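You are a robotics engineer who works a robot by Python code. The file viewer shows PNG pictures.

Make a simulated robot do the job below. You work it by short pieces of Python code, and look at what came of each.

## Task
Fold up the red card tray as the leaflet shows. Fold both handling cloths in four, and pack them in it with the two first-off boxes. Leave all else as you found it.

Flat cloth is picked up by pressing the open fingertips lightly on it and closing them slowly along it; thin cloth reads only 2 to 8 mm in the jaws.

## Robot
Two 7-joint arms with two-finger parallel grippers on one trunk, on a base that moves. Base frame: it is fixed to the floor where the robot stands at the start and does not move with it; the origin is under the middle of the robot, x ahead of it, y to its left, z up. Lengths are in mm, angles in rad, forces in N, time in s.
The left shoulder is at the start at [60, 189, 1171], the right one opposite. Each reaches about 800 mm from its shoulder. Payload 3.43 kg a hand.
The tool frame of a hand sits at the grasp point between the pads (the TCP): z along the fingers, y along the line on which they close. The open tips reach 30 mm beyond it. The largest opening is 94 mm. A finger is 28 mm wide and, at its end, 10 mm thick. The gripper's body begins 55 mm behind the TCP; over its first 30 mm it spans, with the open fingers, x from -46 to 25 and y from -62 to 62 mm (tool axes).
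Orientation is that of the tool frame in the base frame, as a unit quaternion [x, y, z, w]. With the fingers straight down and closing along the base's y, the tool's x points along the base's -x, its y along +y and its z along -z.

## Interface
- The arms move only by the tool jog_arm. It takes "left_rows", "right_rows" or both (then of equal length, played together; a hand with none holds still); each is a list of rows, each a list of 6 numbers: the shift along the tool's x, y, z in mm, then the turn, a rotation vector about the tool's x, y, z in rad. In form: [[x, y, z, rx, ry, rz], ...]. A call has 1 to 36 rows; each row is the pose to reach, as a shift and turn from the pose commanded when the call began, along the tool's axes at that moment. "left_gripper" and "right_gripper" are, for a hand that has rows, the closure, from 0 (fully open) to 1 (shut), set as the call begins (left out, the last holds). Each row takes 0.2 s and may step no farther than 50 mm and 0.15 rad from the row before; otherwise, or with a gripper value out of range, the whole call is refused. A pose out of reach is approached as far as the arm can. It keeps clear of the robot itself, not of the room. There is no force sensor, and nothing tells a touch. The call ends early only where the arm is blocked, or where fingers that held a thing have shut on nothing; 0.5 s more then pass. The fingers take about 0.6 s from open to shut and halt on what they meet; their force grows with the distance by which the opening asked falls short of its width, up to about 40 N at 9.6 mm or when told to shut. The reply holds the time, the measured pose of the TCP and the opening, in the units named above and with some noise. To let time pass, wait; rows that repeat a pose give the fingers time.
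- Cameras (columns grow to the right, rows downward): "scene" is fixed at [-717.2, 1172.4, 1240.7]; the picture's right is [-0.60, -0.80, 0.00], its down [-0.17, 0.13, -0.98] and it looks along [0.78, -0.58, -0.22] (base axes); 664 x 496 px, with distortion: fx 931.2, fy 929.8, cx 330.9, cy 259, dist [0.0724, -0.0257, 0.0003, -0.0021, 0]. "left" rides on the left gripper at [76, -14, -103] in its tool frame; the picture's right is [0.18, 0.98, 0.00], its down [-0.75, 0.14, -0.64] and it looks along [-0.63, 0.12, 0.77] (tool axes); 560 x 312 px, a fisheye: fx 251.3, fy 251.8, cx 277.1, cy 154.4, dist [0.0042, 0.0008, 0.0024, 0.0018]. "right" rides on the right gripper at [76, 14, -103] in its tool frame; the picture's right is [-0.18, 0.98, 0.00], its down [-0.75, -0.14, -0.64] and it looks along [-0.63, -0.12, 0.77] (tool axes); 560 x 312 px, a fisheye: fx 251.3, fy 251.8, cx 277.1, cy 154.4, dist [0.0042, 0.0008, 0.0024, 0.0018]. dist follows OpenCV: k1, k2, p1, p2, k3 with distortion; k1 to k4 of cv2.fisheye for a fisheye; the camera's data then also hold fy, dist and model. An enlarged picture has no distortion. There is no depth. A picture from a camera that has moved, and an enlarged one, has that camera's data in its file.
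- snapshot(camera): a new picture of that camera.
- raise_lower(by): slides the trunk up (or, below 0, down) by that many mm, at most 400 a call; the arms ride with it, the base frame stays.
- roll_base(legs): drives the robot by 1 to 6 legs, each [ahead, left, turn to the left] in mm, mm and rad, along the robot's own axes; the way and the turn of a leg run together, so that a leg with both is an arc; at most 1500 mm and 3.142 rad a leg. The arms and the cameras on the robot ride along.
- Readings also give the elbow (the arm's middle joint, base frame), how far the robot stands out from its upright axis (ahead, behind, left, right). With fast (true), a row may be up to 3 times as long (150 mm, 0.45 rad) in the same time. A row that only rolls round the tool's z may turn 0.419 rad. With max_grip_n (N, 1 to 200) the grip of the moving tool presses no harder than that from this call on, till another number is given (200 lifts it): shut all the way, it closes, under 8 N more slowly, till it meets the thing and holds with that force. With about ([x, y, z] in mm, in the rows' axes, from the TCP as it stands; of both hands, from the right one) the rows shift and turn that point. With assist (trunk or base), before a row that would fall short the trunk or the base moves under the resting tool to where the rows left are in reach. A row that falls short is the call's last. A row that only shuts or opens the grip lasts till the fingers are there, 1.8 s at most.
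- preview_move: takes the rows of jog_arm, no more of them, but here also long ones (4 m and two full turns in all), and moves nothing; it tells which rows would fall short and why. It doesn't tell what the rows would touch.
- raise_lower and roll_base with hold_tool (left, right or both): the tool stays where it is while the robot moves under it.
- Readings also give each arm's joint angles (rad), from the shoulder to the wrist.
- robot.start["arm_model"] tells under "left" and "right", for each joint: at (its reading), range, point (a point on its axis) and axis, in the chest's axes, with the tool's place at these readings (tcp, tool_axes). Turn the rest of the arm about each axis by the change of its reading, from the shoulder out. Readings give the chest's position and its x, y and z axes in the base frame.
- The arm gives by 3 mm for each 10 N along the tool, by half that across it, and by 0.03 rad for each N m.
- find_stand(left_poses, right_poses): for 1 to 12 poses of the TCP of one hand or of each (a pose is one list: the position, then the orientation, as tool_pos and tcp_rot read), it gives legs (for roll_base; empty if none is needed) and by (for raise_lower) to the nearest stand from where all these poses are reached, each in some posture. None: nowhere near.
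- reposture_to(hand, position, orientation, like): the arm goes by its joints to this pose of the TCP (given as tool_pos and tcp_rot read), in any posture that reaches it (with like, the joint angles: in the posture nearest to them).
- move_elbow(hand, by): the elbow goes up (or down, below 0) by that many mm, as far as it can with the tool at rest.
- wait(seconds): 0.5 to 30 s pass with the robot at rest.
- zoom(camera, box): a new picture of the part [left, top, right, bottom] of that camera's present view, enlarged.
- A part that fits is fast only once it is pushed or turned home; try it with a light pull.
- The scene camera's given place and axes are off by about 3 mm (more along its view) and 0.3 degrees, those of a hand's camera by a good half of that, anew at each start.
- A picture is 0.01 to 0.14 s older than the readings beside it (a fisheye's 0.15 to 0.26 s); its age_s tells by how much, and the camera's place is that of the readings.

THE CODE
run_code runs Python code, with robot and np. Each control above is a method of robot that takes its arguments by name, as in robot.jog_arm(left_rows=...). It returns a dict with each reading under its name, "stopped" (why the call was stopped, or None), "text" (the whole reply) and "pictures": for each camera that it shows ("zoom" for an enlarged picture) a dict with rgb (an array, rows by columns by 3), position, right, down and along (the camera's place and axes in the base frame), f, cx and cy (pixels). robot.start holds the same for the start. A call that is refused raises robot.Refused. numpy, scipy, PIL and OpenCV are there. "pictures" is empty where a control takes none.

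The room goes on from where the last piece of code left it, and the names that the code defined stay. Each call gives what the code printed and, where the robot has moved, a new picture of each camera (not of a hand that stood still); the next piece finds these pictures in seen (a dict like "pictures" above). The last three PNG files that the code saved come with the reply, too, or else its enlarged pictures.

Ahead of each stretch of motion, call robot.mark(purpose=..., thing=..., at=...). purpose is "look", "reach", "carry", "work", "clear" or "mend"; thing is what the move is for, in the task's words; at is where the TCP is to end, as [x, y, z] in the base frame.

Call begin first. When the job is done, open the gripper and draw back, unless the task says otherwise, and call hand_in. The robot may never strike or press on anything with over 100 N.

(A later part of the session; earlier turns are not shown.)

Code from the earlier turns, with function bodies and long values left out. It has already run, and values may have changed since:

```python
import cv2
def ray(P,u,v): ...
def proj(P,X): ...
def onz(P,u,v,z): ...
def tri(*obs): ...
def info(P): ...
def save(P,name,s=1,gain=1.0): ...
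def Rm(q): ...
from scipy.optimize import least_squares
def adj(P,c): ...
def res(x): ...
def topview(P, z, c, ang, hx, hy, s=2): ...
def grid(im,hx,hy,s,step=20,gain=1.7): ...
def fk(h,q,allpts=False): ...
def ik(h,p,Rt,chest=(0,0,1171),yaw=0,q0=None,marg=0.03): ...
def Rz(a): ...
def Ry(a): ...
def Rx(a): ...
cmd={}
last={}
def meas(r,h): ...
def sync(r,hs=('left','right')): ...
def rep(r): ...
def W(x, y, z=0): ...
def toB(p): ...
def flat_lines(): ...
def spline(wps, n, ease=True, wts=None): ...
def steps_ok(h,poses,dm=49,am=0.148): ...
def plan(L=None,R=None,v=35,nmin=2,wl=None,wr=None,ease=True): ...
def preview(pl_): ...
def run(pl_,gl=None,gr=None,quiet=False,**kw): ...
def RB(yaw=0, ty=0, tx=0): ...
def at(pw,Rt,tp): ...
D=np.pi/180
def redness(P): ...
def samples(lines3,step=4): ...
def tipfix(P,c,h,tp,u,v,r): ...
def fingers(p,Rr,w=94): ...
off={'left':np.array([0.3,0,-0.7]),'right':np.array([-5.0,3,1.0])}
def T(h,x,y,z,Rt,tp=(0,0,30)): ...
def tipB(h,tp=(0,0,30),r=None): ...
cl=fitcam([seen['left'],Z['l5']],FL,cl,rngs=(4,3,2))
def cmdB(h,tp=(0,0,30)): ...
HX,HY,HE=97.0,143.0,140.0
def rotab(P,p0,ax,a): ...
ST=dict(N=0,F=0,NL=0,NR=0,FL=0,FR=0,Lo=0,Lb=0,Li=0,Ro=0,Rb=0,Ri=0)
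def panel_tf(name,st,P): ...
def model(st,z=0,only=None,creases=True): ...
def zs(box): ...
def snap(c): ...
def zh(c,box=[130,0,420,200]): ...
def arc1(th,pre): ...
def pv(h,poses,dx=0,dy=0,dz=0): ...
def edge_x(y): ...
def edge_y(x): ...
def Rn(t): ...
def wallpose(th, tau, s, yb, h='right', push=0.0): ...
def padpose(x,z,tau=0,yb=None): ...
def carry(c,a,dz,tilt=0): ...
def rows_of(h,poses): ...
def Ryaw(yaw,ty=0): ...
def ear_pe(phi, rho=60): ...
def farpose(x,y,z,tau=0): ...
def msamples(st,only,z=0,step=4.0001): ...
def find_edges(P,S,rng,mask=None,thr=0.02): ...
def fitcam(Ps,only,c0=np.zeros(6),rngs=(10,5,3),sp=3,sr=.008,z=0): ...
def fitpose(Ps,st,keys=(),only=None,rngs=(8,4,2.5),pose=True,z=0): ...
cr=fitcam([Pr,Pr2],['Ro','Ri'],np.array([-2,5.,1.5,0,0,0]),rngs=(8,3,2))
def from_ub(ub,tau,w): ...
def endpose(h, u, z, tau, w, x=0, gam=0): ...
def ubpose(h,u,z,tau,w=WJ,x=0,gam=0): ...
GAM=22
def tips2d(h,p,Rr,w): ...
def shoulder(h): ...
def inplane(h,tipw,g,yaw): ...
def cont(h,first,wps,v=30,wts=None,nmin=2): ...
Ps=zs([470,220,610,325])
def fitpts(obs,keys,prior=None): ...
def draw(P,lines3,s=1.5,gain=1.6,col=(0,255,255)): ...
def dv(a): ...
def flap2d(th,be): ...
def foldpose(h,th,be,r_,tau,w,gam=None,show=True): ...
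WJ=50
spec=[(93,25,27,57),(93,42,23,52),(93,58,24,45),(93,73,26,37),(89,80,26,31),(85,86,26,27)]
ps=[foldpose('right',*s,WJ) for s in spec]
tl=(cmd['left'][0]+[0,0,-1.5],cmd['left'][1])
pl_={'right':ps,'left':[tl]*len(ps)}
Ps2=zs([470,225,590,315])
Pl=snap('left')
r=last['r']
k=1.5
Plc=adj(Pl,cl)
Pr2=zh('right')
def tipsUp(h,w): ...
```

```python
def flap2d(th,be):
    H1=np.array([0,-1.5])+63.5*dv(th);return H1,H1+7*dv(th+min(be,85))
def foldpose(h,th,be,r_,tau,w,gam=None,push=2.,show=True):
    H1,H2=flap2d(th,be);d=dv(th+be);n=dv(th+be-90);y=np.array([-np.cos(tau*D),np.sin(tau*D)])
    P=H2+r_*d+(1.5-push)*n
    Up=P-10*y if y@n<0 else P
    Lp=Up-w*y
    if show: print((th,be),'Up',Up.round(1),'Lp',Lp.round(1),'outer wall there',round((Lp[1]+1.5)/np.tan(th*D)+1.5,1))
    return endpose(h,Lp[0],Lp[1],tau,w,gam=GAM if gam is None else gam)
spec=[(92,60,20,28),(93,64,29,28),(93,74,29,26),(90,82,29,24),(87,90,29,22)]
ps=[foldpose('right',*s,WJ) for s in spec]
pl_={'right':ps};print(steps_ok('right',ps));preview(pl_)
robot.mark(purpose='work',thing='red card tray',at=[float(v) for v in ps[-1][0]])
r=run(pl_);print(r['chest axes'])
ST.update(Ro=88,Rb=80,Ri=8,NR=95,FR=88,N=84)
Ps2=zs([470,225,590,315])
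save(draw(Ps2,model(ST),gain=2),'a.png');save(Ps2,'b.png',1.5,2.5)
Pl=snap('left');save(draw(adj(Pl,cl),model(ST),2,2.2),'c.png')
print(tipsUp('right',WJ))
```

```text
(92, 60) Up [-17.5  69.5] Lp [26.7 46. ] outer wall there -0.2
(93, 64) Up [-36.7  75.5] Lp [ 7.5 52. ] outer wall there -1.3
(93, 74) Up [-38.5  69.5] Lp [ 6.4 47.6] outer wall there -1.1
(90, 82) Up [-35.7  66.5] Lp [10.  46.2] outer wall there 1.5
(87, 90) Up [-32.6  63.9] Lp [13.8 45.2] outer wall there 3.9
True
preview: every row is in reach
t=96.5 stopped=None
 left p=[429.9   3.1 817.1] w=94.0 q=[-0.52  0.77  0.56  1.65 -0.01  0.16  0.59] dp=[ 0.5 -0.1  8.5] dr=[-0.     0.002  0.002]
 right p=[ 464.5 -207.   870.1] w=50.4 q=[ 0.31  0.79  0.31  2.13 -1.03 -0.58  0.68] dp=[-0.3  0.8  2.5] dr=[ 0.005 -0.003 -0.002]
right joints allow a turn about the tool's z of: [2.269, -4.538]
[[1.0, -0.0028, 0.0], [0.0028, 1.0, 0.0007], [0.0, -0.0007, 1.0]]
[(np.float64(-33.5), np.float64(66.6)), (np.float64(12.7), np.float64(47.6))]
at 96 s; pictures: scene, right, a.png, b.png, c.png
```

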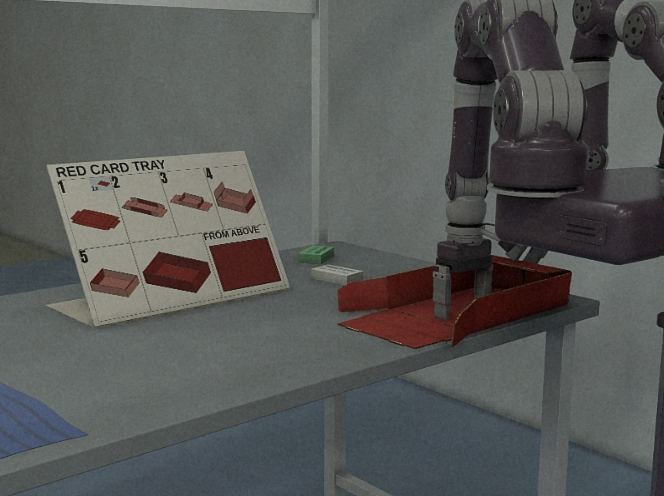

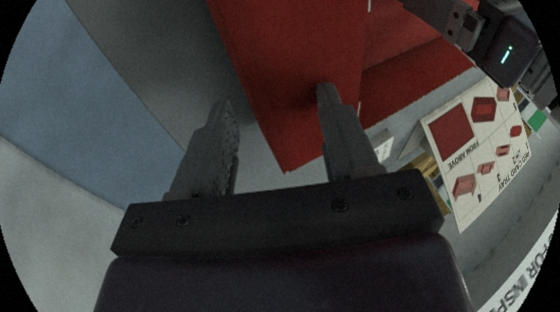

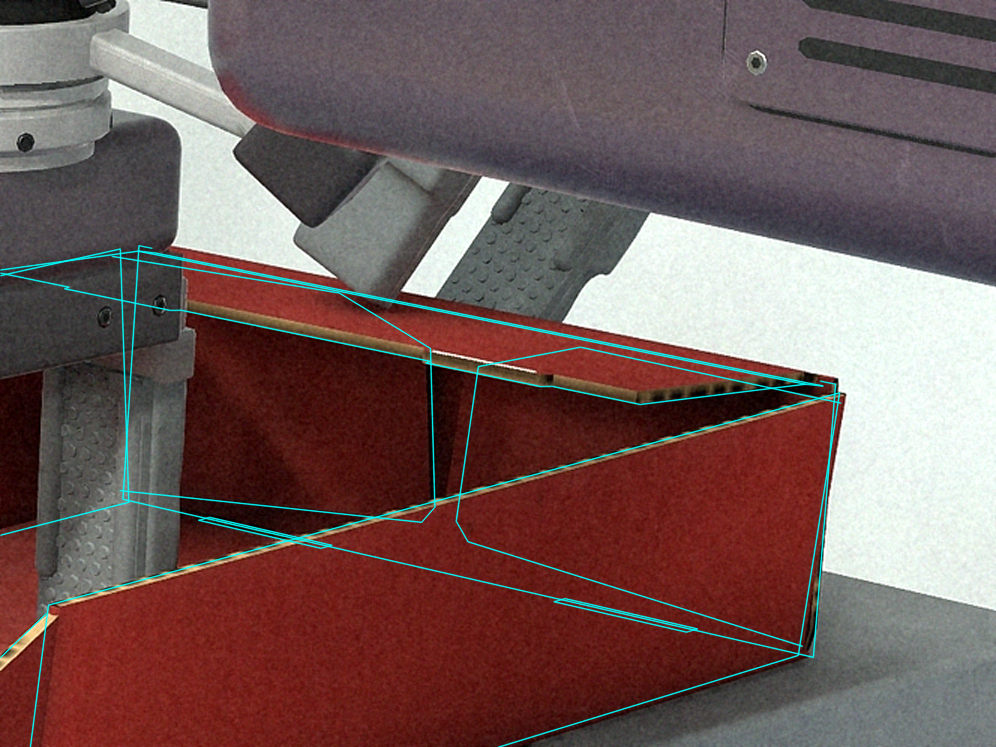

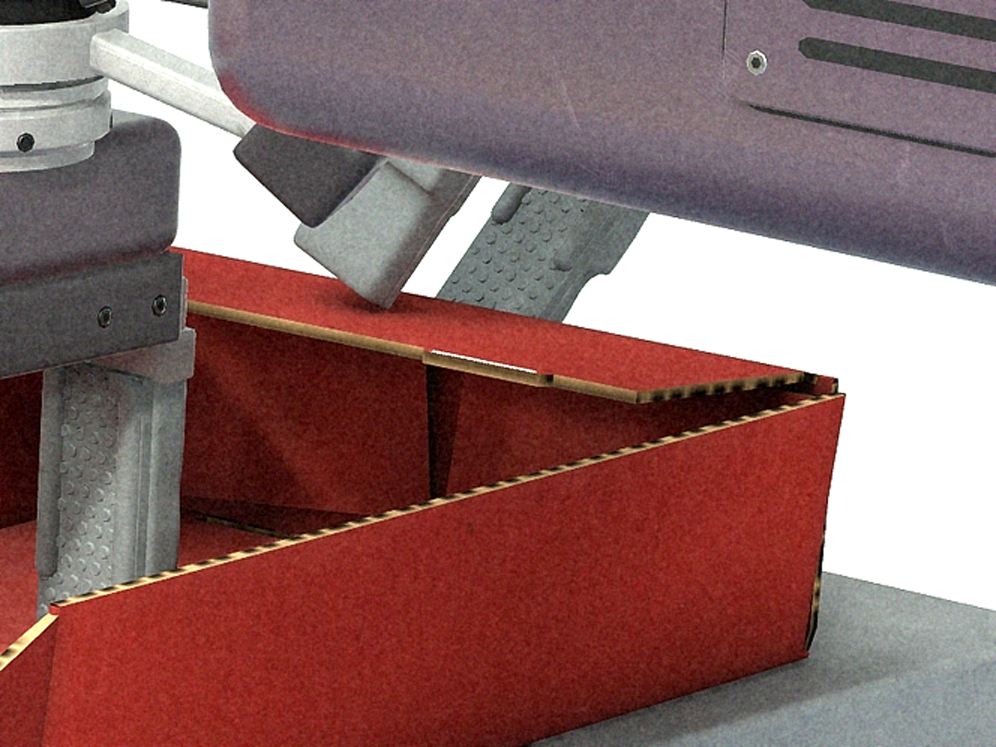

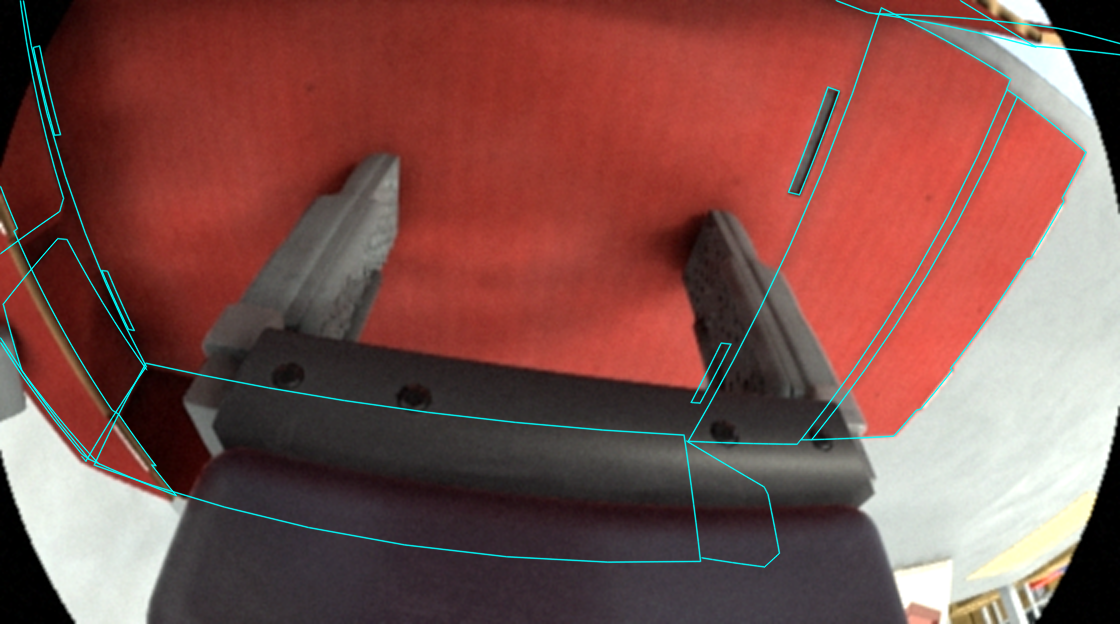

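```python
WJ=40
spec=[(88,92,27,20),(88,104,29,16),(88,118,31,12),(88,132,35,9)]
ps=[foldpose('right',*s,WJ) for s in spec]
pl_={'right':ps};print(steps_ok('right',ps));preview(pl_)
robot.mark(purpose='work',thing='red card tray',at=[float(v) for v in ps[-1][0]])
r=run(pl_,gr=1-WJ/94);print(r['chest axes'])
ST.update(Ro=88,Rb=85,Ri=45,NR=92,FR=89,N=87,F=86)
Ps2=zs([470,225,590,315])
save(draw(Ps2,model(ST,only=['Ro','Ri','N','base']),gain=2.3),'a.png')
Pl=snap('left');save(draw(adj(Pl,cl),model(ST),2,2.2),'c.png')
save(draw(adj(zh('right'),cr),model(ST,z=-3,only=['Ro','Rb','Ri']),gain=2.4),'b.png')
print(tipsUp('right',WJ))
```

```text
(88, 92) Up [-31.7  62.3] Lp [ 5.9 48.6] outer wall there 3.3
(88, 104) Up [-33.   56.3] Lp [ 5.5 45.3] outer wall there 3.1
(88, 118) Up [-32.4  48.8] Lp [ 6.8 40.5] outer wall there 3.0
(88, 132) Up [-31.2  39.9] Lp [ 8.3 33.7] outer wall there 2.7
True
preview: every row is in reach
t=97.8 stopped=None
 left p=[429.9   3.1 817.1] w=94.0 q=[-0.52  0.77  0.56  1.65 -0.01  0.16  0.59] dp=[ 0.5 -0.1  8.5] dr=[-0.     0.002  0.002]
 right p=[ 463.7 -197.7  855.3] w=40.8 q=[ 0.14  0.71  0.47  2.08 -0.49 -0.52  0.27] dp=[-0.2  0.9  3.4] dr=[ 0.006 -0.007  0.002]
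right joints allow a turn about the tool's z of: [2.793, -4.363]
[[1.0, -0.0029, 0.0002], [0.0029, 1.0, 0.0004], [-0.0002, -0.0004, 1.0]]
[(np.float64(-32.3), np.float64(43.5)), (np.float64(7.2), np.float64(37.0))]
at 98 s; pictures: scene, right, a.png, c.png, b.png
```

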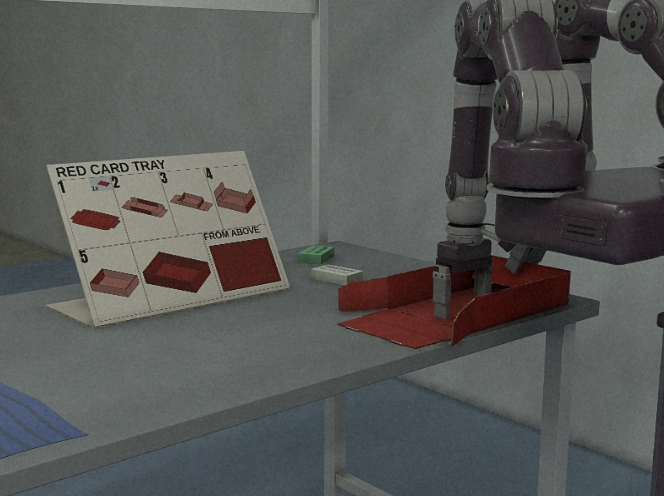

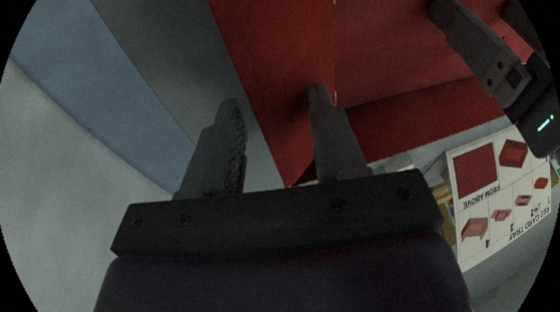

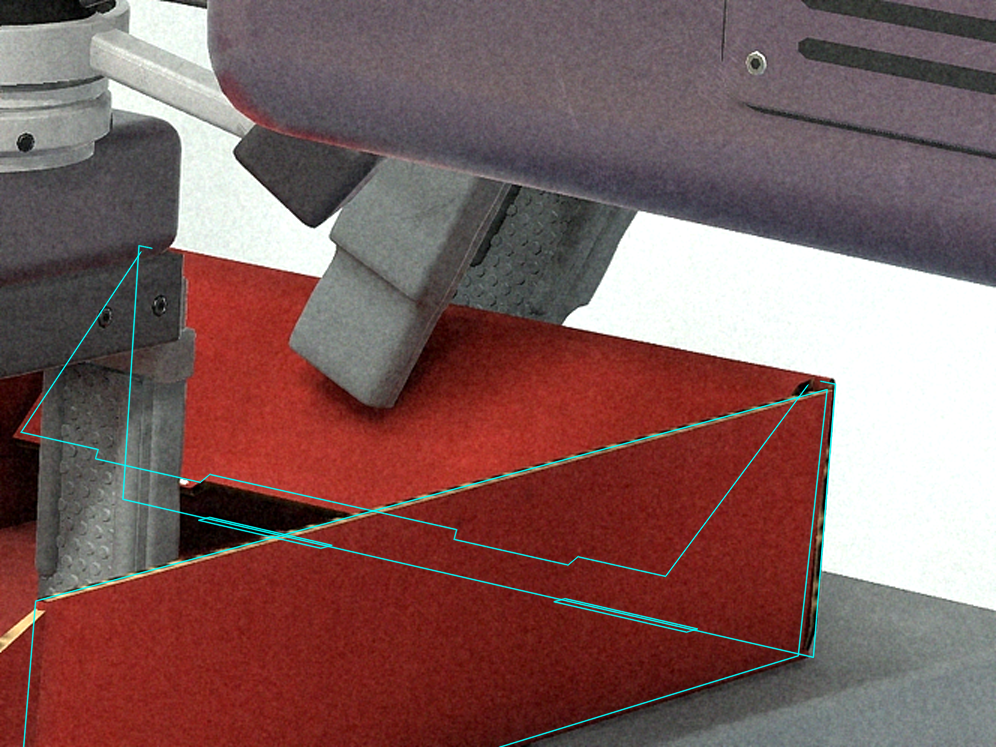

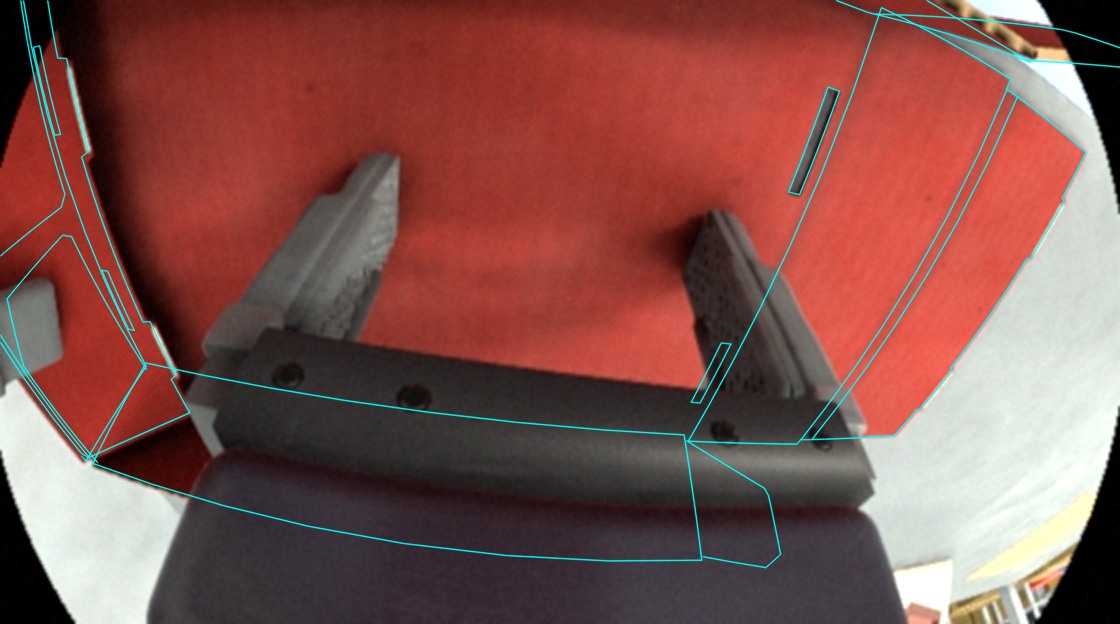

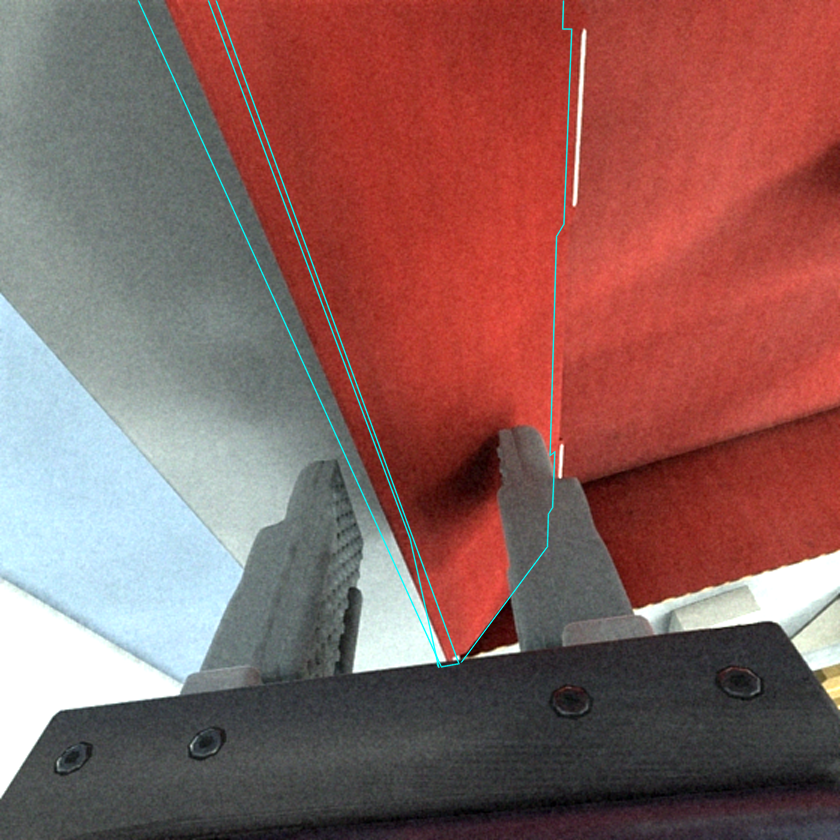

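```python
WJ=31
ps=[foldpose('right',*s,WJ) for s in[(88,139,37,8),(88,148,43,6)]]
robot.mark(purpose='work',thing='red card tray',at=[float(v) for v in ps[-1][0]])
r=run({'right':ps},gr=1-WJ/94)
print(tipsUp('right',WJ))
WJ=22
ps=[foldpose('right',*s,WJ,push=1.5) for s in[(88,158,46,4),(89,163,49,2)]]
r=run({'right':ps},gr=1-WJ/94)
print(tipsUp('right',WJ))
ST.update(Ro=89,Rb=85,Ri=76,NR=90,FR=89,N=89,F=88)
Ps2=zs([470,225,590,315])
save(draw(Ps2,model(ST,only=['Ro','Ri','N','base']),gain=2.3),'a.png')
Pl=snap('left');save(draw(adj(Pl,cl),model(ST,only=['base']),2,2.2),'c.png')
save(zh('right'),'b.png',1.5,2.4)
```

```text
(88, 139) Up [-29.6  35.4] Lp [ 1.1 31.1] outer wall there 2.6
(88, 148) Up [-28.4  26.9] Lp [ 2.5 23.6] outer wall there 2.4
t=98.5 stopped=None
 left p=[429.9   3.1 817.1] w=94.0 q=[-0.52  0.77  0.56  1.65 -0.01  0.16  0.59] dp=[ 0.5 -0.1  8.5] dr=[-0.    -0.     0.002]
 right p=[ 462.4 -193.9  842.5] w=31.2 q=[ 0.09  0.73  0.5   2.05 -0.34 -0.53  0.16] dp=[-1.2  1.5  2. ] dr=[0.005 0.002 0.002]
right joints allow a turn about the tool's z of: [2.793, -4.014]
[(np.float64(-30.1), np.float64(28.9)), (np.float64(0.7), np.float64(25.5))]
(88, 158) Up [-23.4  20.8] Lp [-1.5 19.3] outer wall there 2.2
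(89, 163) Up [-21.   16.1] Lp [ 1.  15.4] outer wall there 1.8
t=99.2 stopped=None
 left p=[429.9   3.1 817.1] w=94.0 q=[-0.52  0.77  0.56  1.65 -0.02  0.16  0.6 ] dp=[ 0.5 -0.1  8.5] dr=[-0.    -0.     0.002]
 right p=[ 462.7 -193.6  835.7] w=24.0 q=[ 0.04  0.74  0.53  2.03 -0.19 -0.55  0.04] dp=[-1.   2.4  4.5] dr=[ 0.011 -0.006  0.006]
right joints allow a turn about the tool's z of: [2.967, -2.967]
[(np.float64(-23.8), np.float64(20.8)), (np.float64(-1.9), np.float64(19.8))]
at 99 s; pictures: scene, right, a.png, c.png, b.png
```

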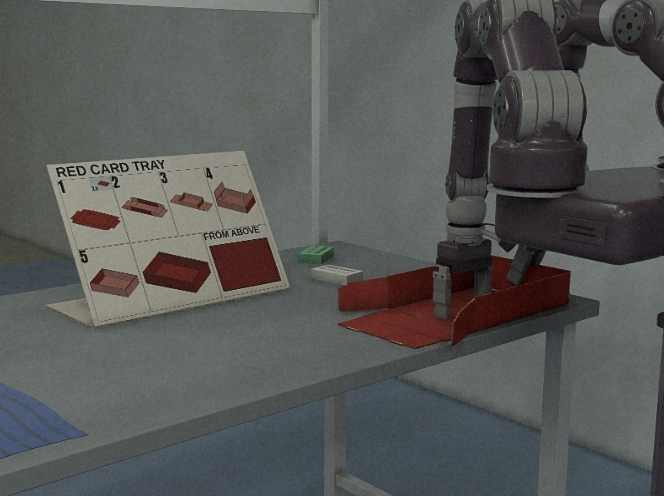

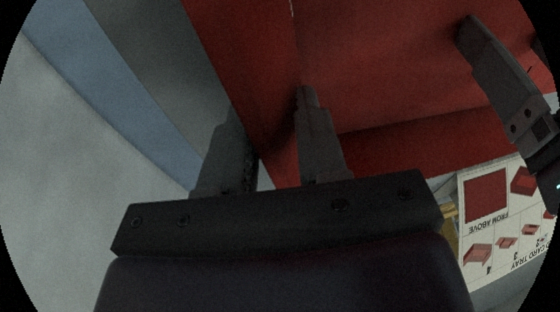

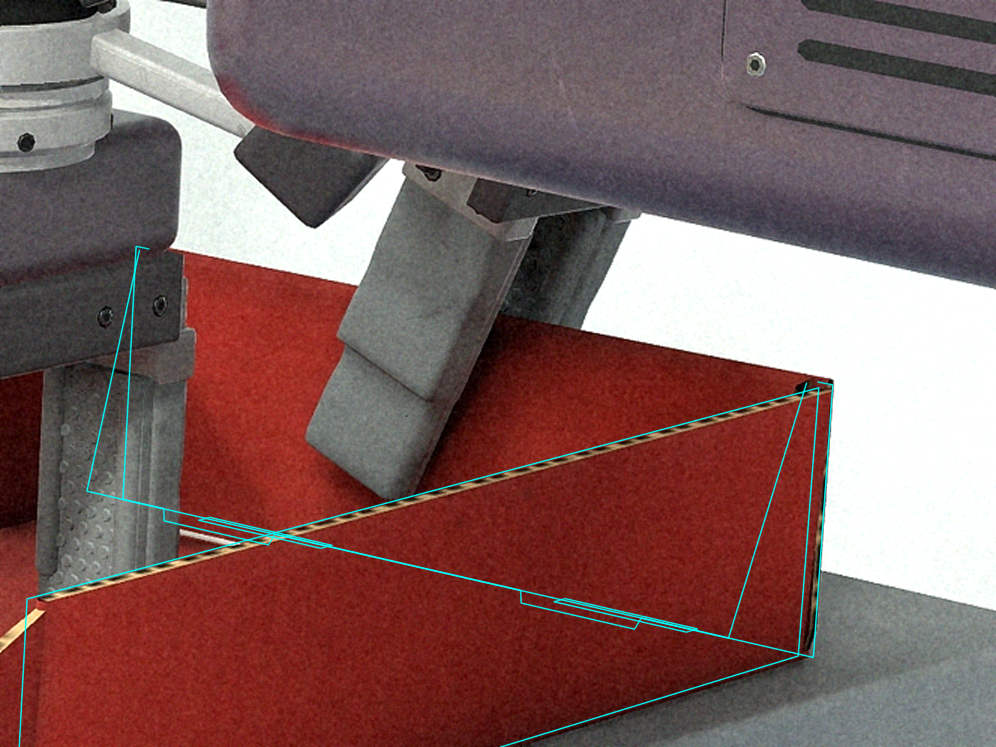

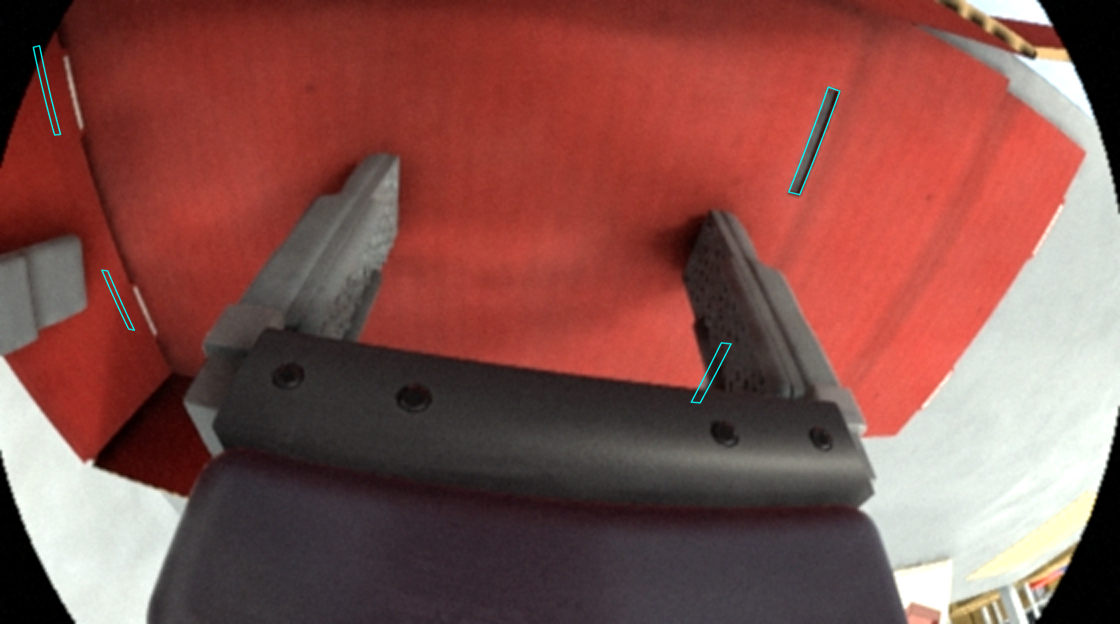

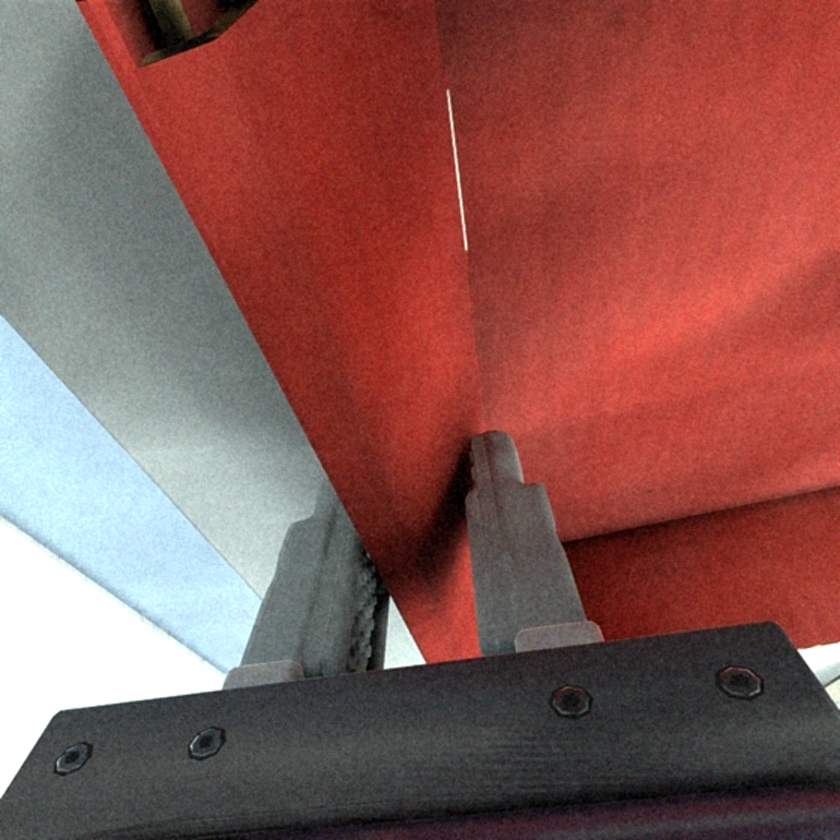

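```python
def pinch(h,uc,z,tau=0,gam=None,x=0): return endpose(h,uc,z,tau,0,x=x,gam=GAM if gam is None else gam)
ps=[pinch('right',-8,18,1),pinch('right',-6.5,18.5,0),pinch('right',-6.5,18.5,0)]
r=run({'right':ps},gr=1.0,max_grip_n=30)
print(r['text'][-400:])
Ps2=zs([470,225,590,315])
save(Ps2,'a.png',1.5,2.3)
save(zh('left',[0,0,160,220]),'c.png',1.5,2.2)
save(zh('right'),'b.png',1.5,2.4)
```

```text
t=100.0 stopped=None
 left p=[429.9   3.1 817.1] w=94.0 q=[-0.52  0.77  0.56  1.65 -0.01  0.16  0.59] dp=[ 0.5 -0.1  8.5] dr=[-0.    -0.     0.002]
 right p=[ 462.9 -194.4  836.1] w=22.0 q=[ 0.04  0.73  0.53  2.03 -0.17 -0.54  0.03] dp=[-1.   4.   2.1] dr=[0.038 0.001 0.002]
right joints allow a turn about the tool's z of: [2.967, -2.967]
038, 0.733, 0.534, 2.028, -0.168, -0.538, 0.03]
right_elbow: [393.9, -208.8, 1299.0]
right joints allow a turn about the tool's z of: [2.967, -2.967]
trunk travel left (down, up): [-738.0, 252.0]
robot x, y, heading: [67.7, -5.6, -0.004]
stands out: [420.0, 260.0, 280.0, 260.0]
chest position: [66.4, -8.7, 1166.0]
chest axes: [[1.0, -0.0028, 0.0004], [0.0028, 1.0, -0.0004], [-0.0004, 0.0004, 1.0]]
at 101 s; pictures: scene, right, a.png, c.png, b.png
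```

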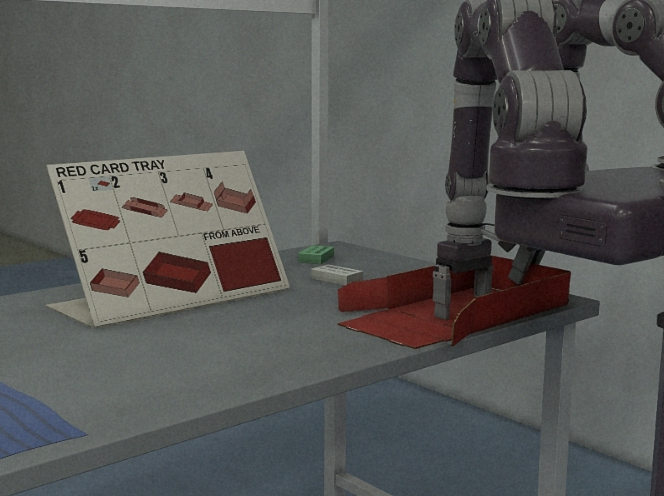

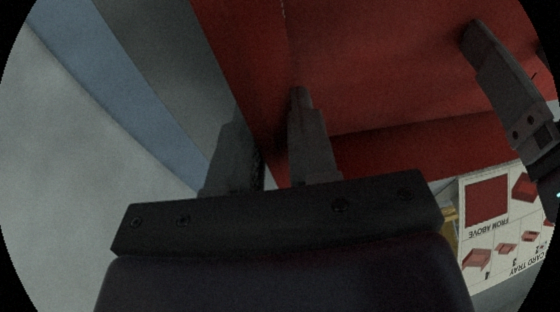

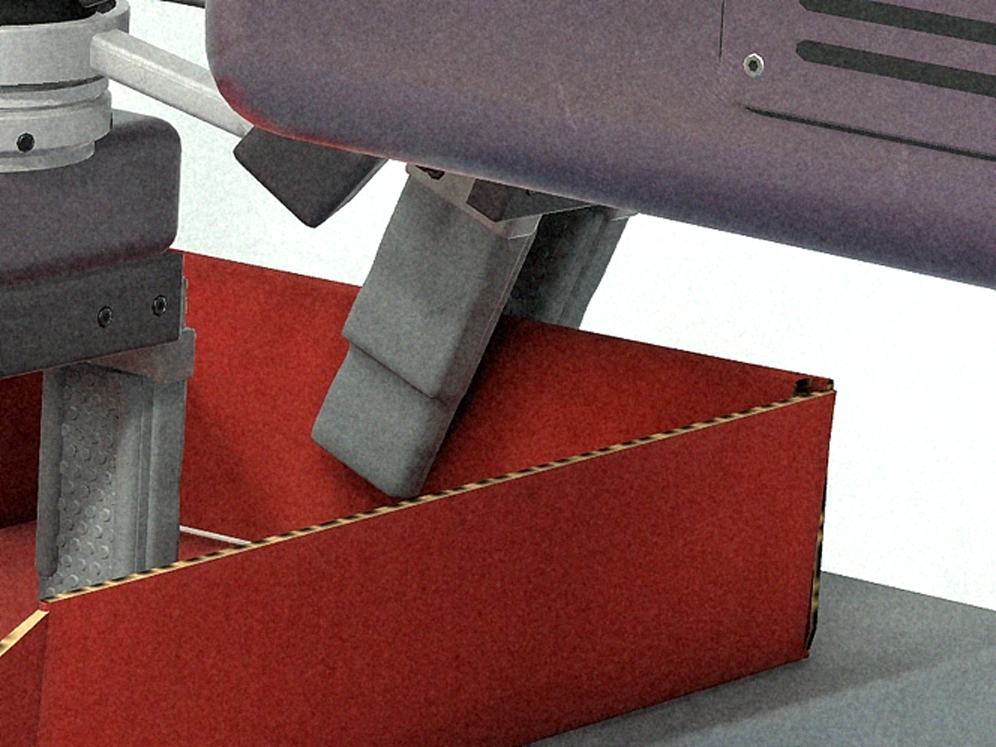

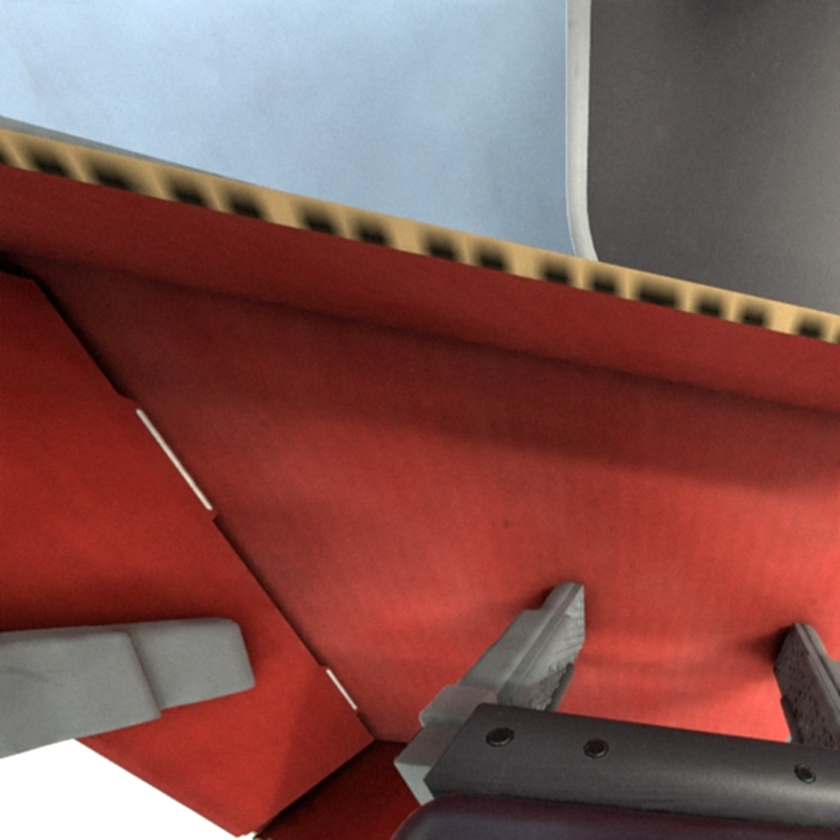

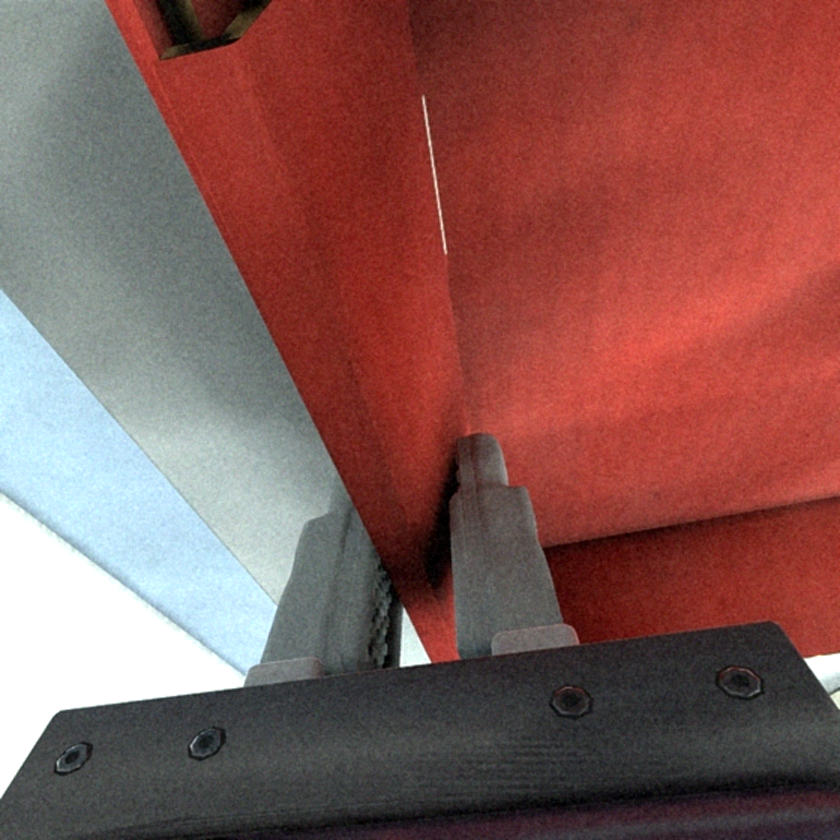

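```python
ps=[pinch('right',-6.5,21.5,0),pinch('right',-6.5,24.5,0),pinch('right',-6.5,24.5,0)]
r=run({'right':ps})
print(r['chest axes'])
Ps2=zs([470,225,590,315])
save(Ps2,'a.png',1.5,2.3)
save(zh('left',[0,0,160,220]),'c.png',1.5,2.2)
save(zh('right'),'b.png',1.5,2.4)
```

```text
t=101.2 stopped=stopped in row 2 (left hand): the arm was blocked; the commanded pose is now the measured one
 left p=[431.1   2.5 817.4] w=94.0 q=[-0.52  0.77  0.56  1.65 -0.    0.16  0.58] dp=[ 1.7 -0.7  8.8] dr=[-0.     0.004  0.   ]
 right p=[ 463.2 -196.3  837.1] w=14.4 q=[ 0.04  0.72  0.53  2.04 -0.18 -0.54  0.04] dp=[-0.7  2.1 -2.9] dr=[0.042 0.001 0.003]
right joints allow a turn about the tool's z of: [2.967, -2.967] stopped in row 2 (left hand): the arm was blocked; the commanded pose is now the measured one
[[1.0, -0.0032, -0.0016], [0.0032, 1.0, 0.0008], [0.0016, -0.0008, 1.0]]
at 101 s; pictures: scene, right, a.png, c.png, b.png
```

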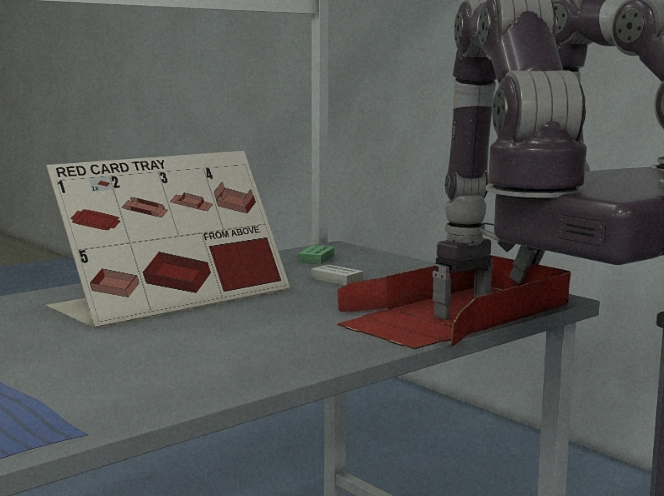

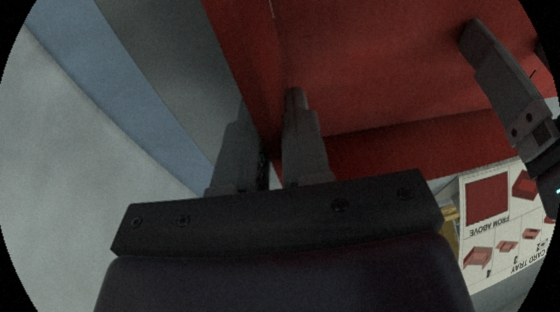

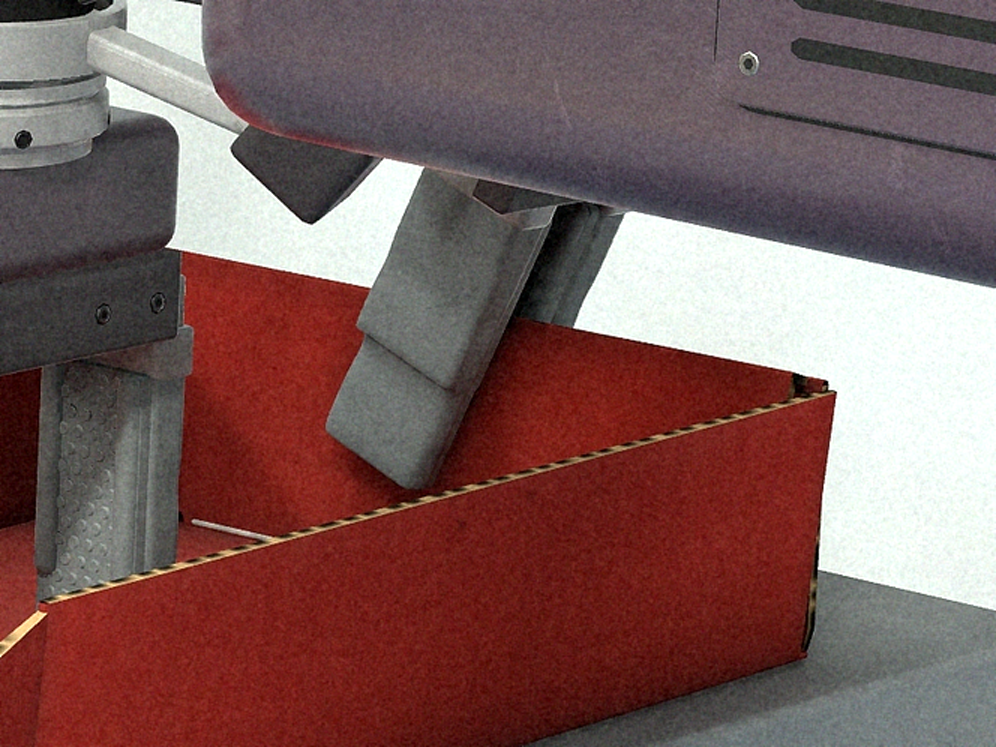

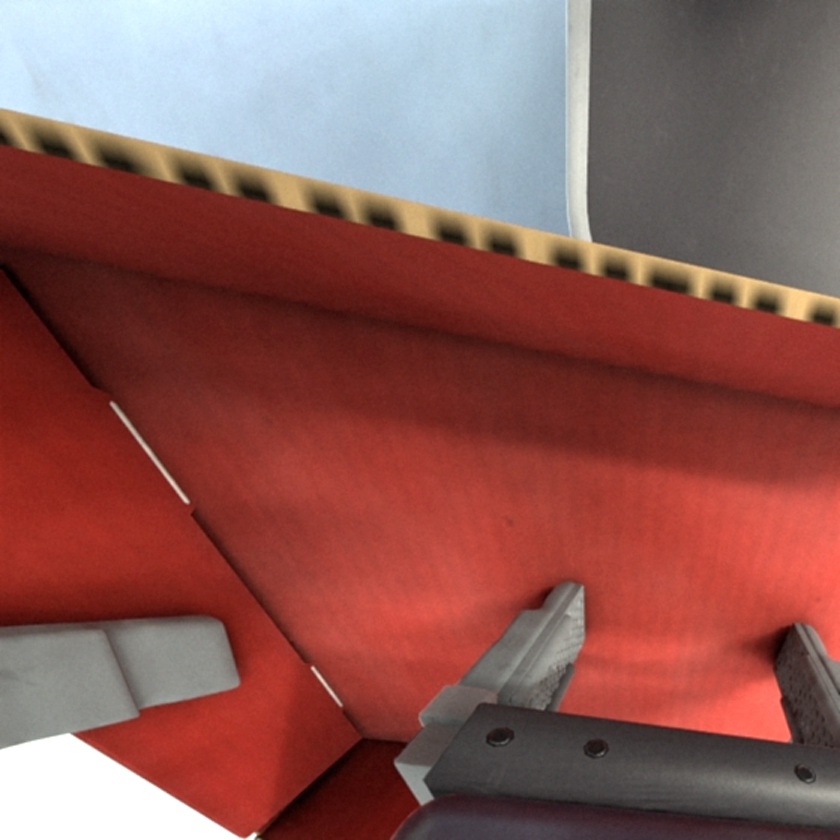

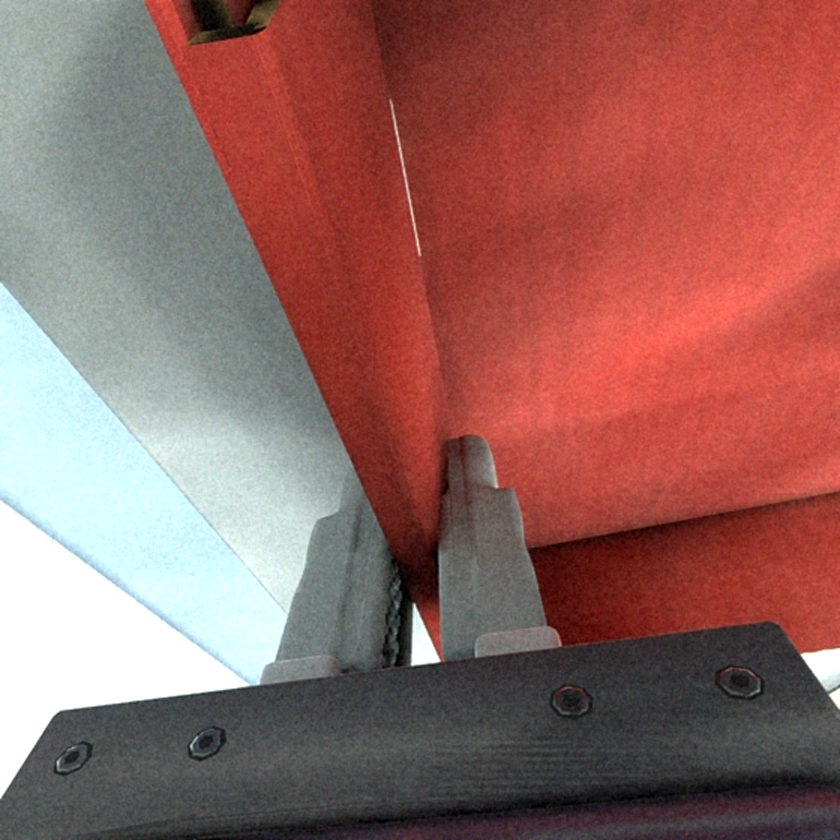

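```python
r=last['r'];sync(r)
c=tipB('right',[14,0,30]);print(c,-c[1]-HY)
off['right'][1]+=(-c[1]-HY)-(-5.7);print(off['right'])
z0=c[2]
tl=(cmd['left'][0]+[0,0,-5.5],cmd['left'][1])
ps=[pinch('right',-4,z0,-1),pinch('right',-1.5,z0,-5.5),pinch('right',1.0,z0,-9.5),pinch('right',1.0,z0,-9.5)]
robot.mark(purpose='work',thing='red card tray',at=[float(v) for v in ps[-1][0]])
r=run({'right':ps,'left':[tl]*4})
print(r['chest axes'],tipB('right',[14,0,30]))
Ps2=zs([470,225,590,315])
save(Ps2,'a.png',1.5,2.3)
save(zh('left',[0,0,160,220]),'c.png',1.5,2.2)
save(zh('right'),'b.png',1.5,2.4)
```

```text
[  -0.38  -132.982   21.664] -10.018456377438554
[-2.5    1.482  1.8  ]
t=102.3 stopped=None
 left p=[431.    2.5 817.3] w=93.6 q=[-0.52  0.77  0.56  1.64 -0.01  0.17  0.58] dp=[-0.1  0.   5.4] dr=[0. 0. 0.]
 right p=[ 464.  -195.2  837.2] w=15.2 q=[-0.08  0.73  0.55  2.03  0.23 -0.56 -0.26] dp=[0.3 0.9 0.5] dr=[0.03  0.004 0.003]
left joints allow a turn about the tool's z of: [3.491, -2.269] right joints allow a turn about the tool's z of: [4.014, -2.618]
[[1.0, -0.0029, -0.0004], [0.0029, 1.0, 0.0003], [0.0004, -0.0003, 1.0]] [   0.408 -142.131   22.044]
at 102 s; pictures: scene, right, a.png, c.png, b.png
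```

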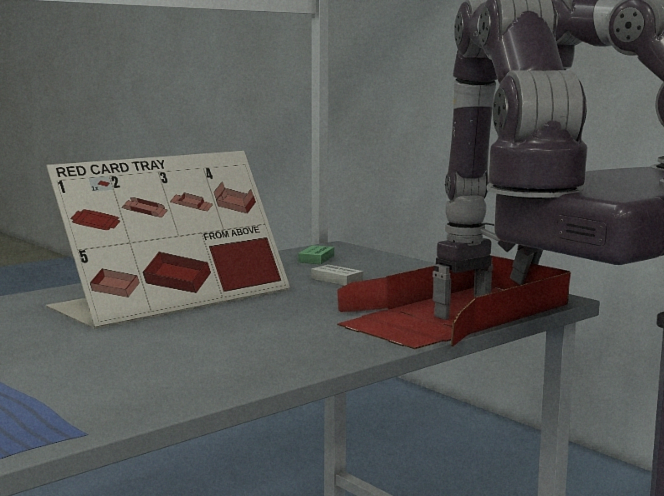

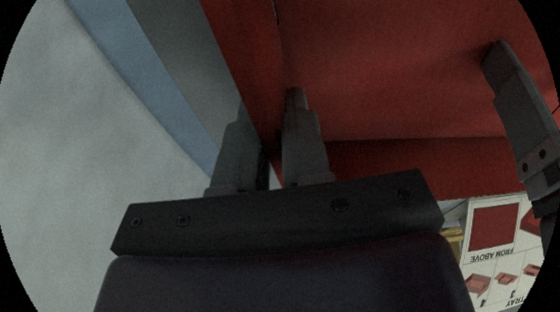

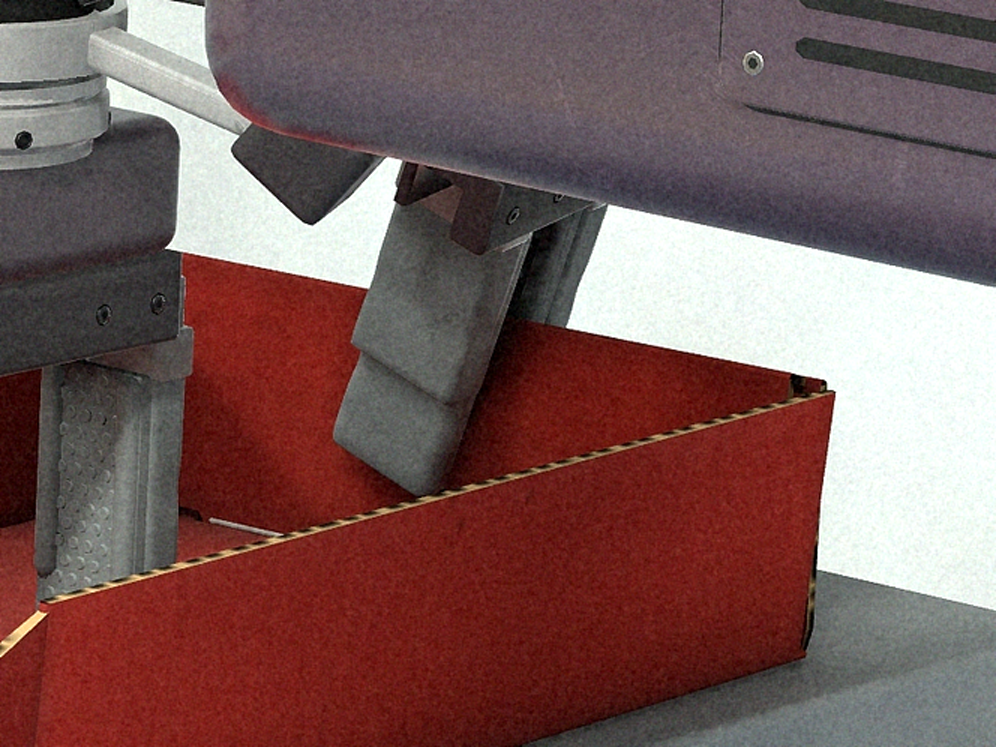

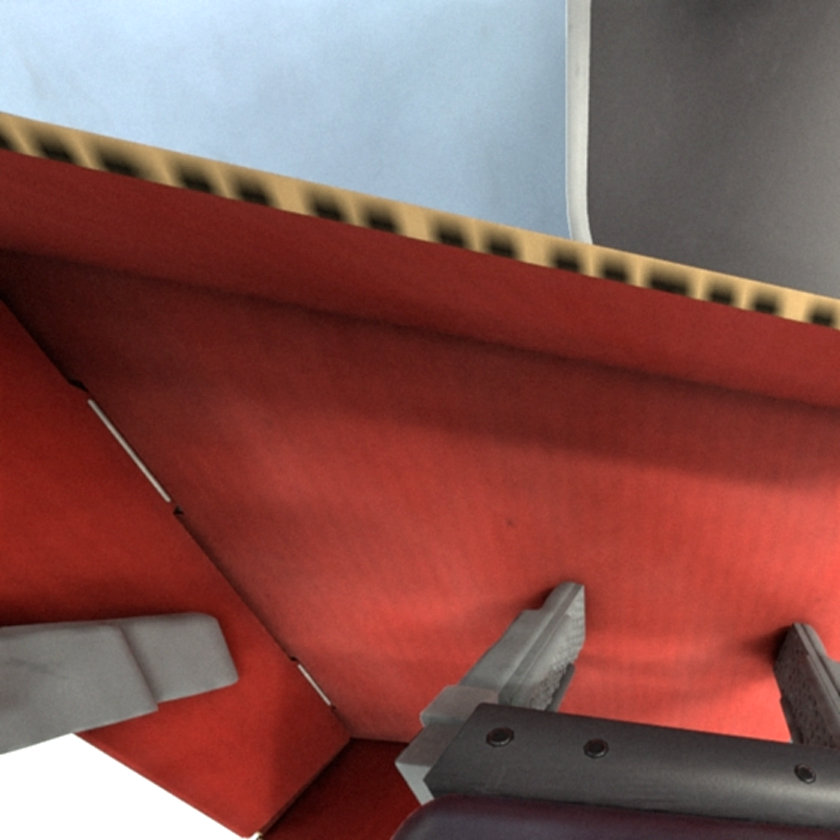

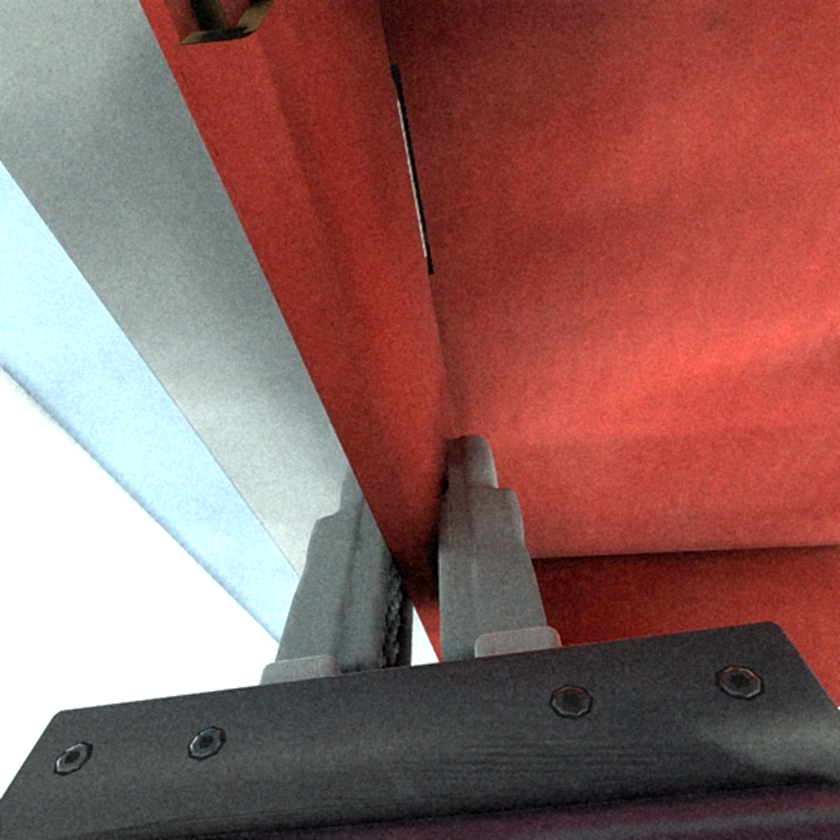

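```python
ps=[pinch('right',1.0,z0-3,-9.5),pinch('right',1.0,z0-6,-9.5),pinch('right',1.0,z0-8,-9.5)]
robot.mark(purpose='work',thing='red card tray',at=[float(v) for v in ps[-1][0]])
r=run({'right':ps})
print(r['chest axes'],tipB('right',[14,0,30]))
Ps2=zs([470,225,590,315])
save(Ps2,'a.png',1.5,2.3)
save(zh('left',[0,0,160,220]),'c.png',1.5,2.2)
save(zh('right',[200,0,340,140]),'b.png',1.5,2.4)
```

```text
t=103.0 stopped=None
 left p=[430.9   2.5 817.3] w=93.6 q=[-0.52  0.78  0.56  1.64 -0.01  0.16  0.59] dp=[-0.2  0.   5.4] dr=[ 0.    -0.004 -0.   ]
 right p=[ 464.  -195.1  837.2] w=15.6 q=[-0.09  0.73  0.54  2.02  0.24 -0.56 -0.27] dp=[0.3 1.  8.5] dr=[0.024 0.001 0.005]
right joints allow a turn about the tool's z of: [4.014, -2.618]
[[1.0, -0.0031, 0.0009], [0.0031, 1.0, 0.0003], [-0.0009, -0.0002, 1.0]] [   0.488 -142.245   22.07 ]
at 103 s; pictures: scene, a.png, c.png, b.png
```

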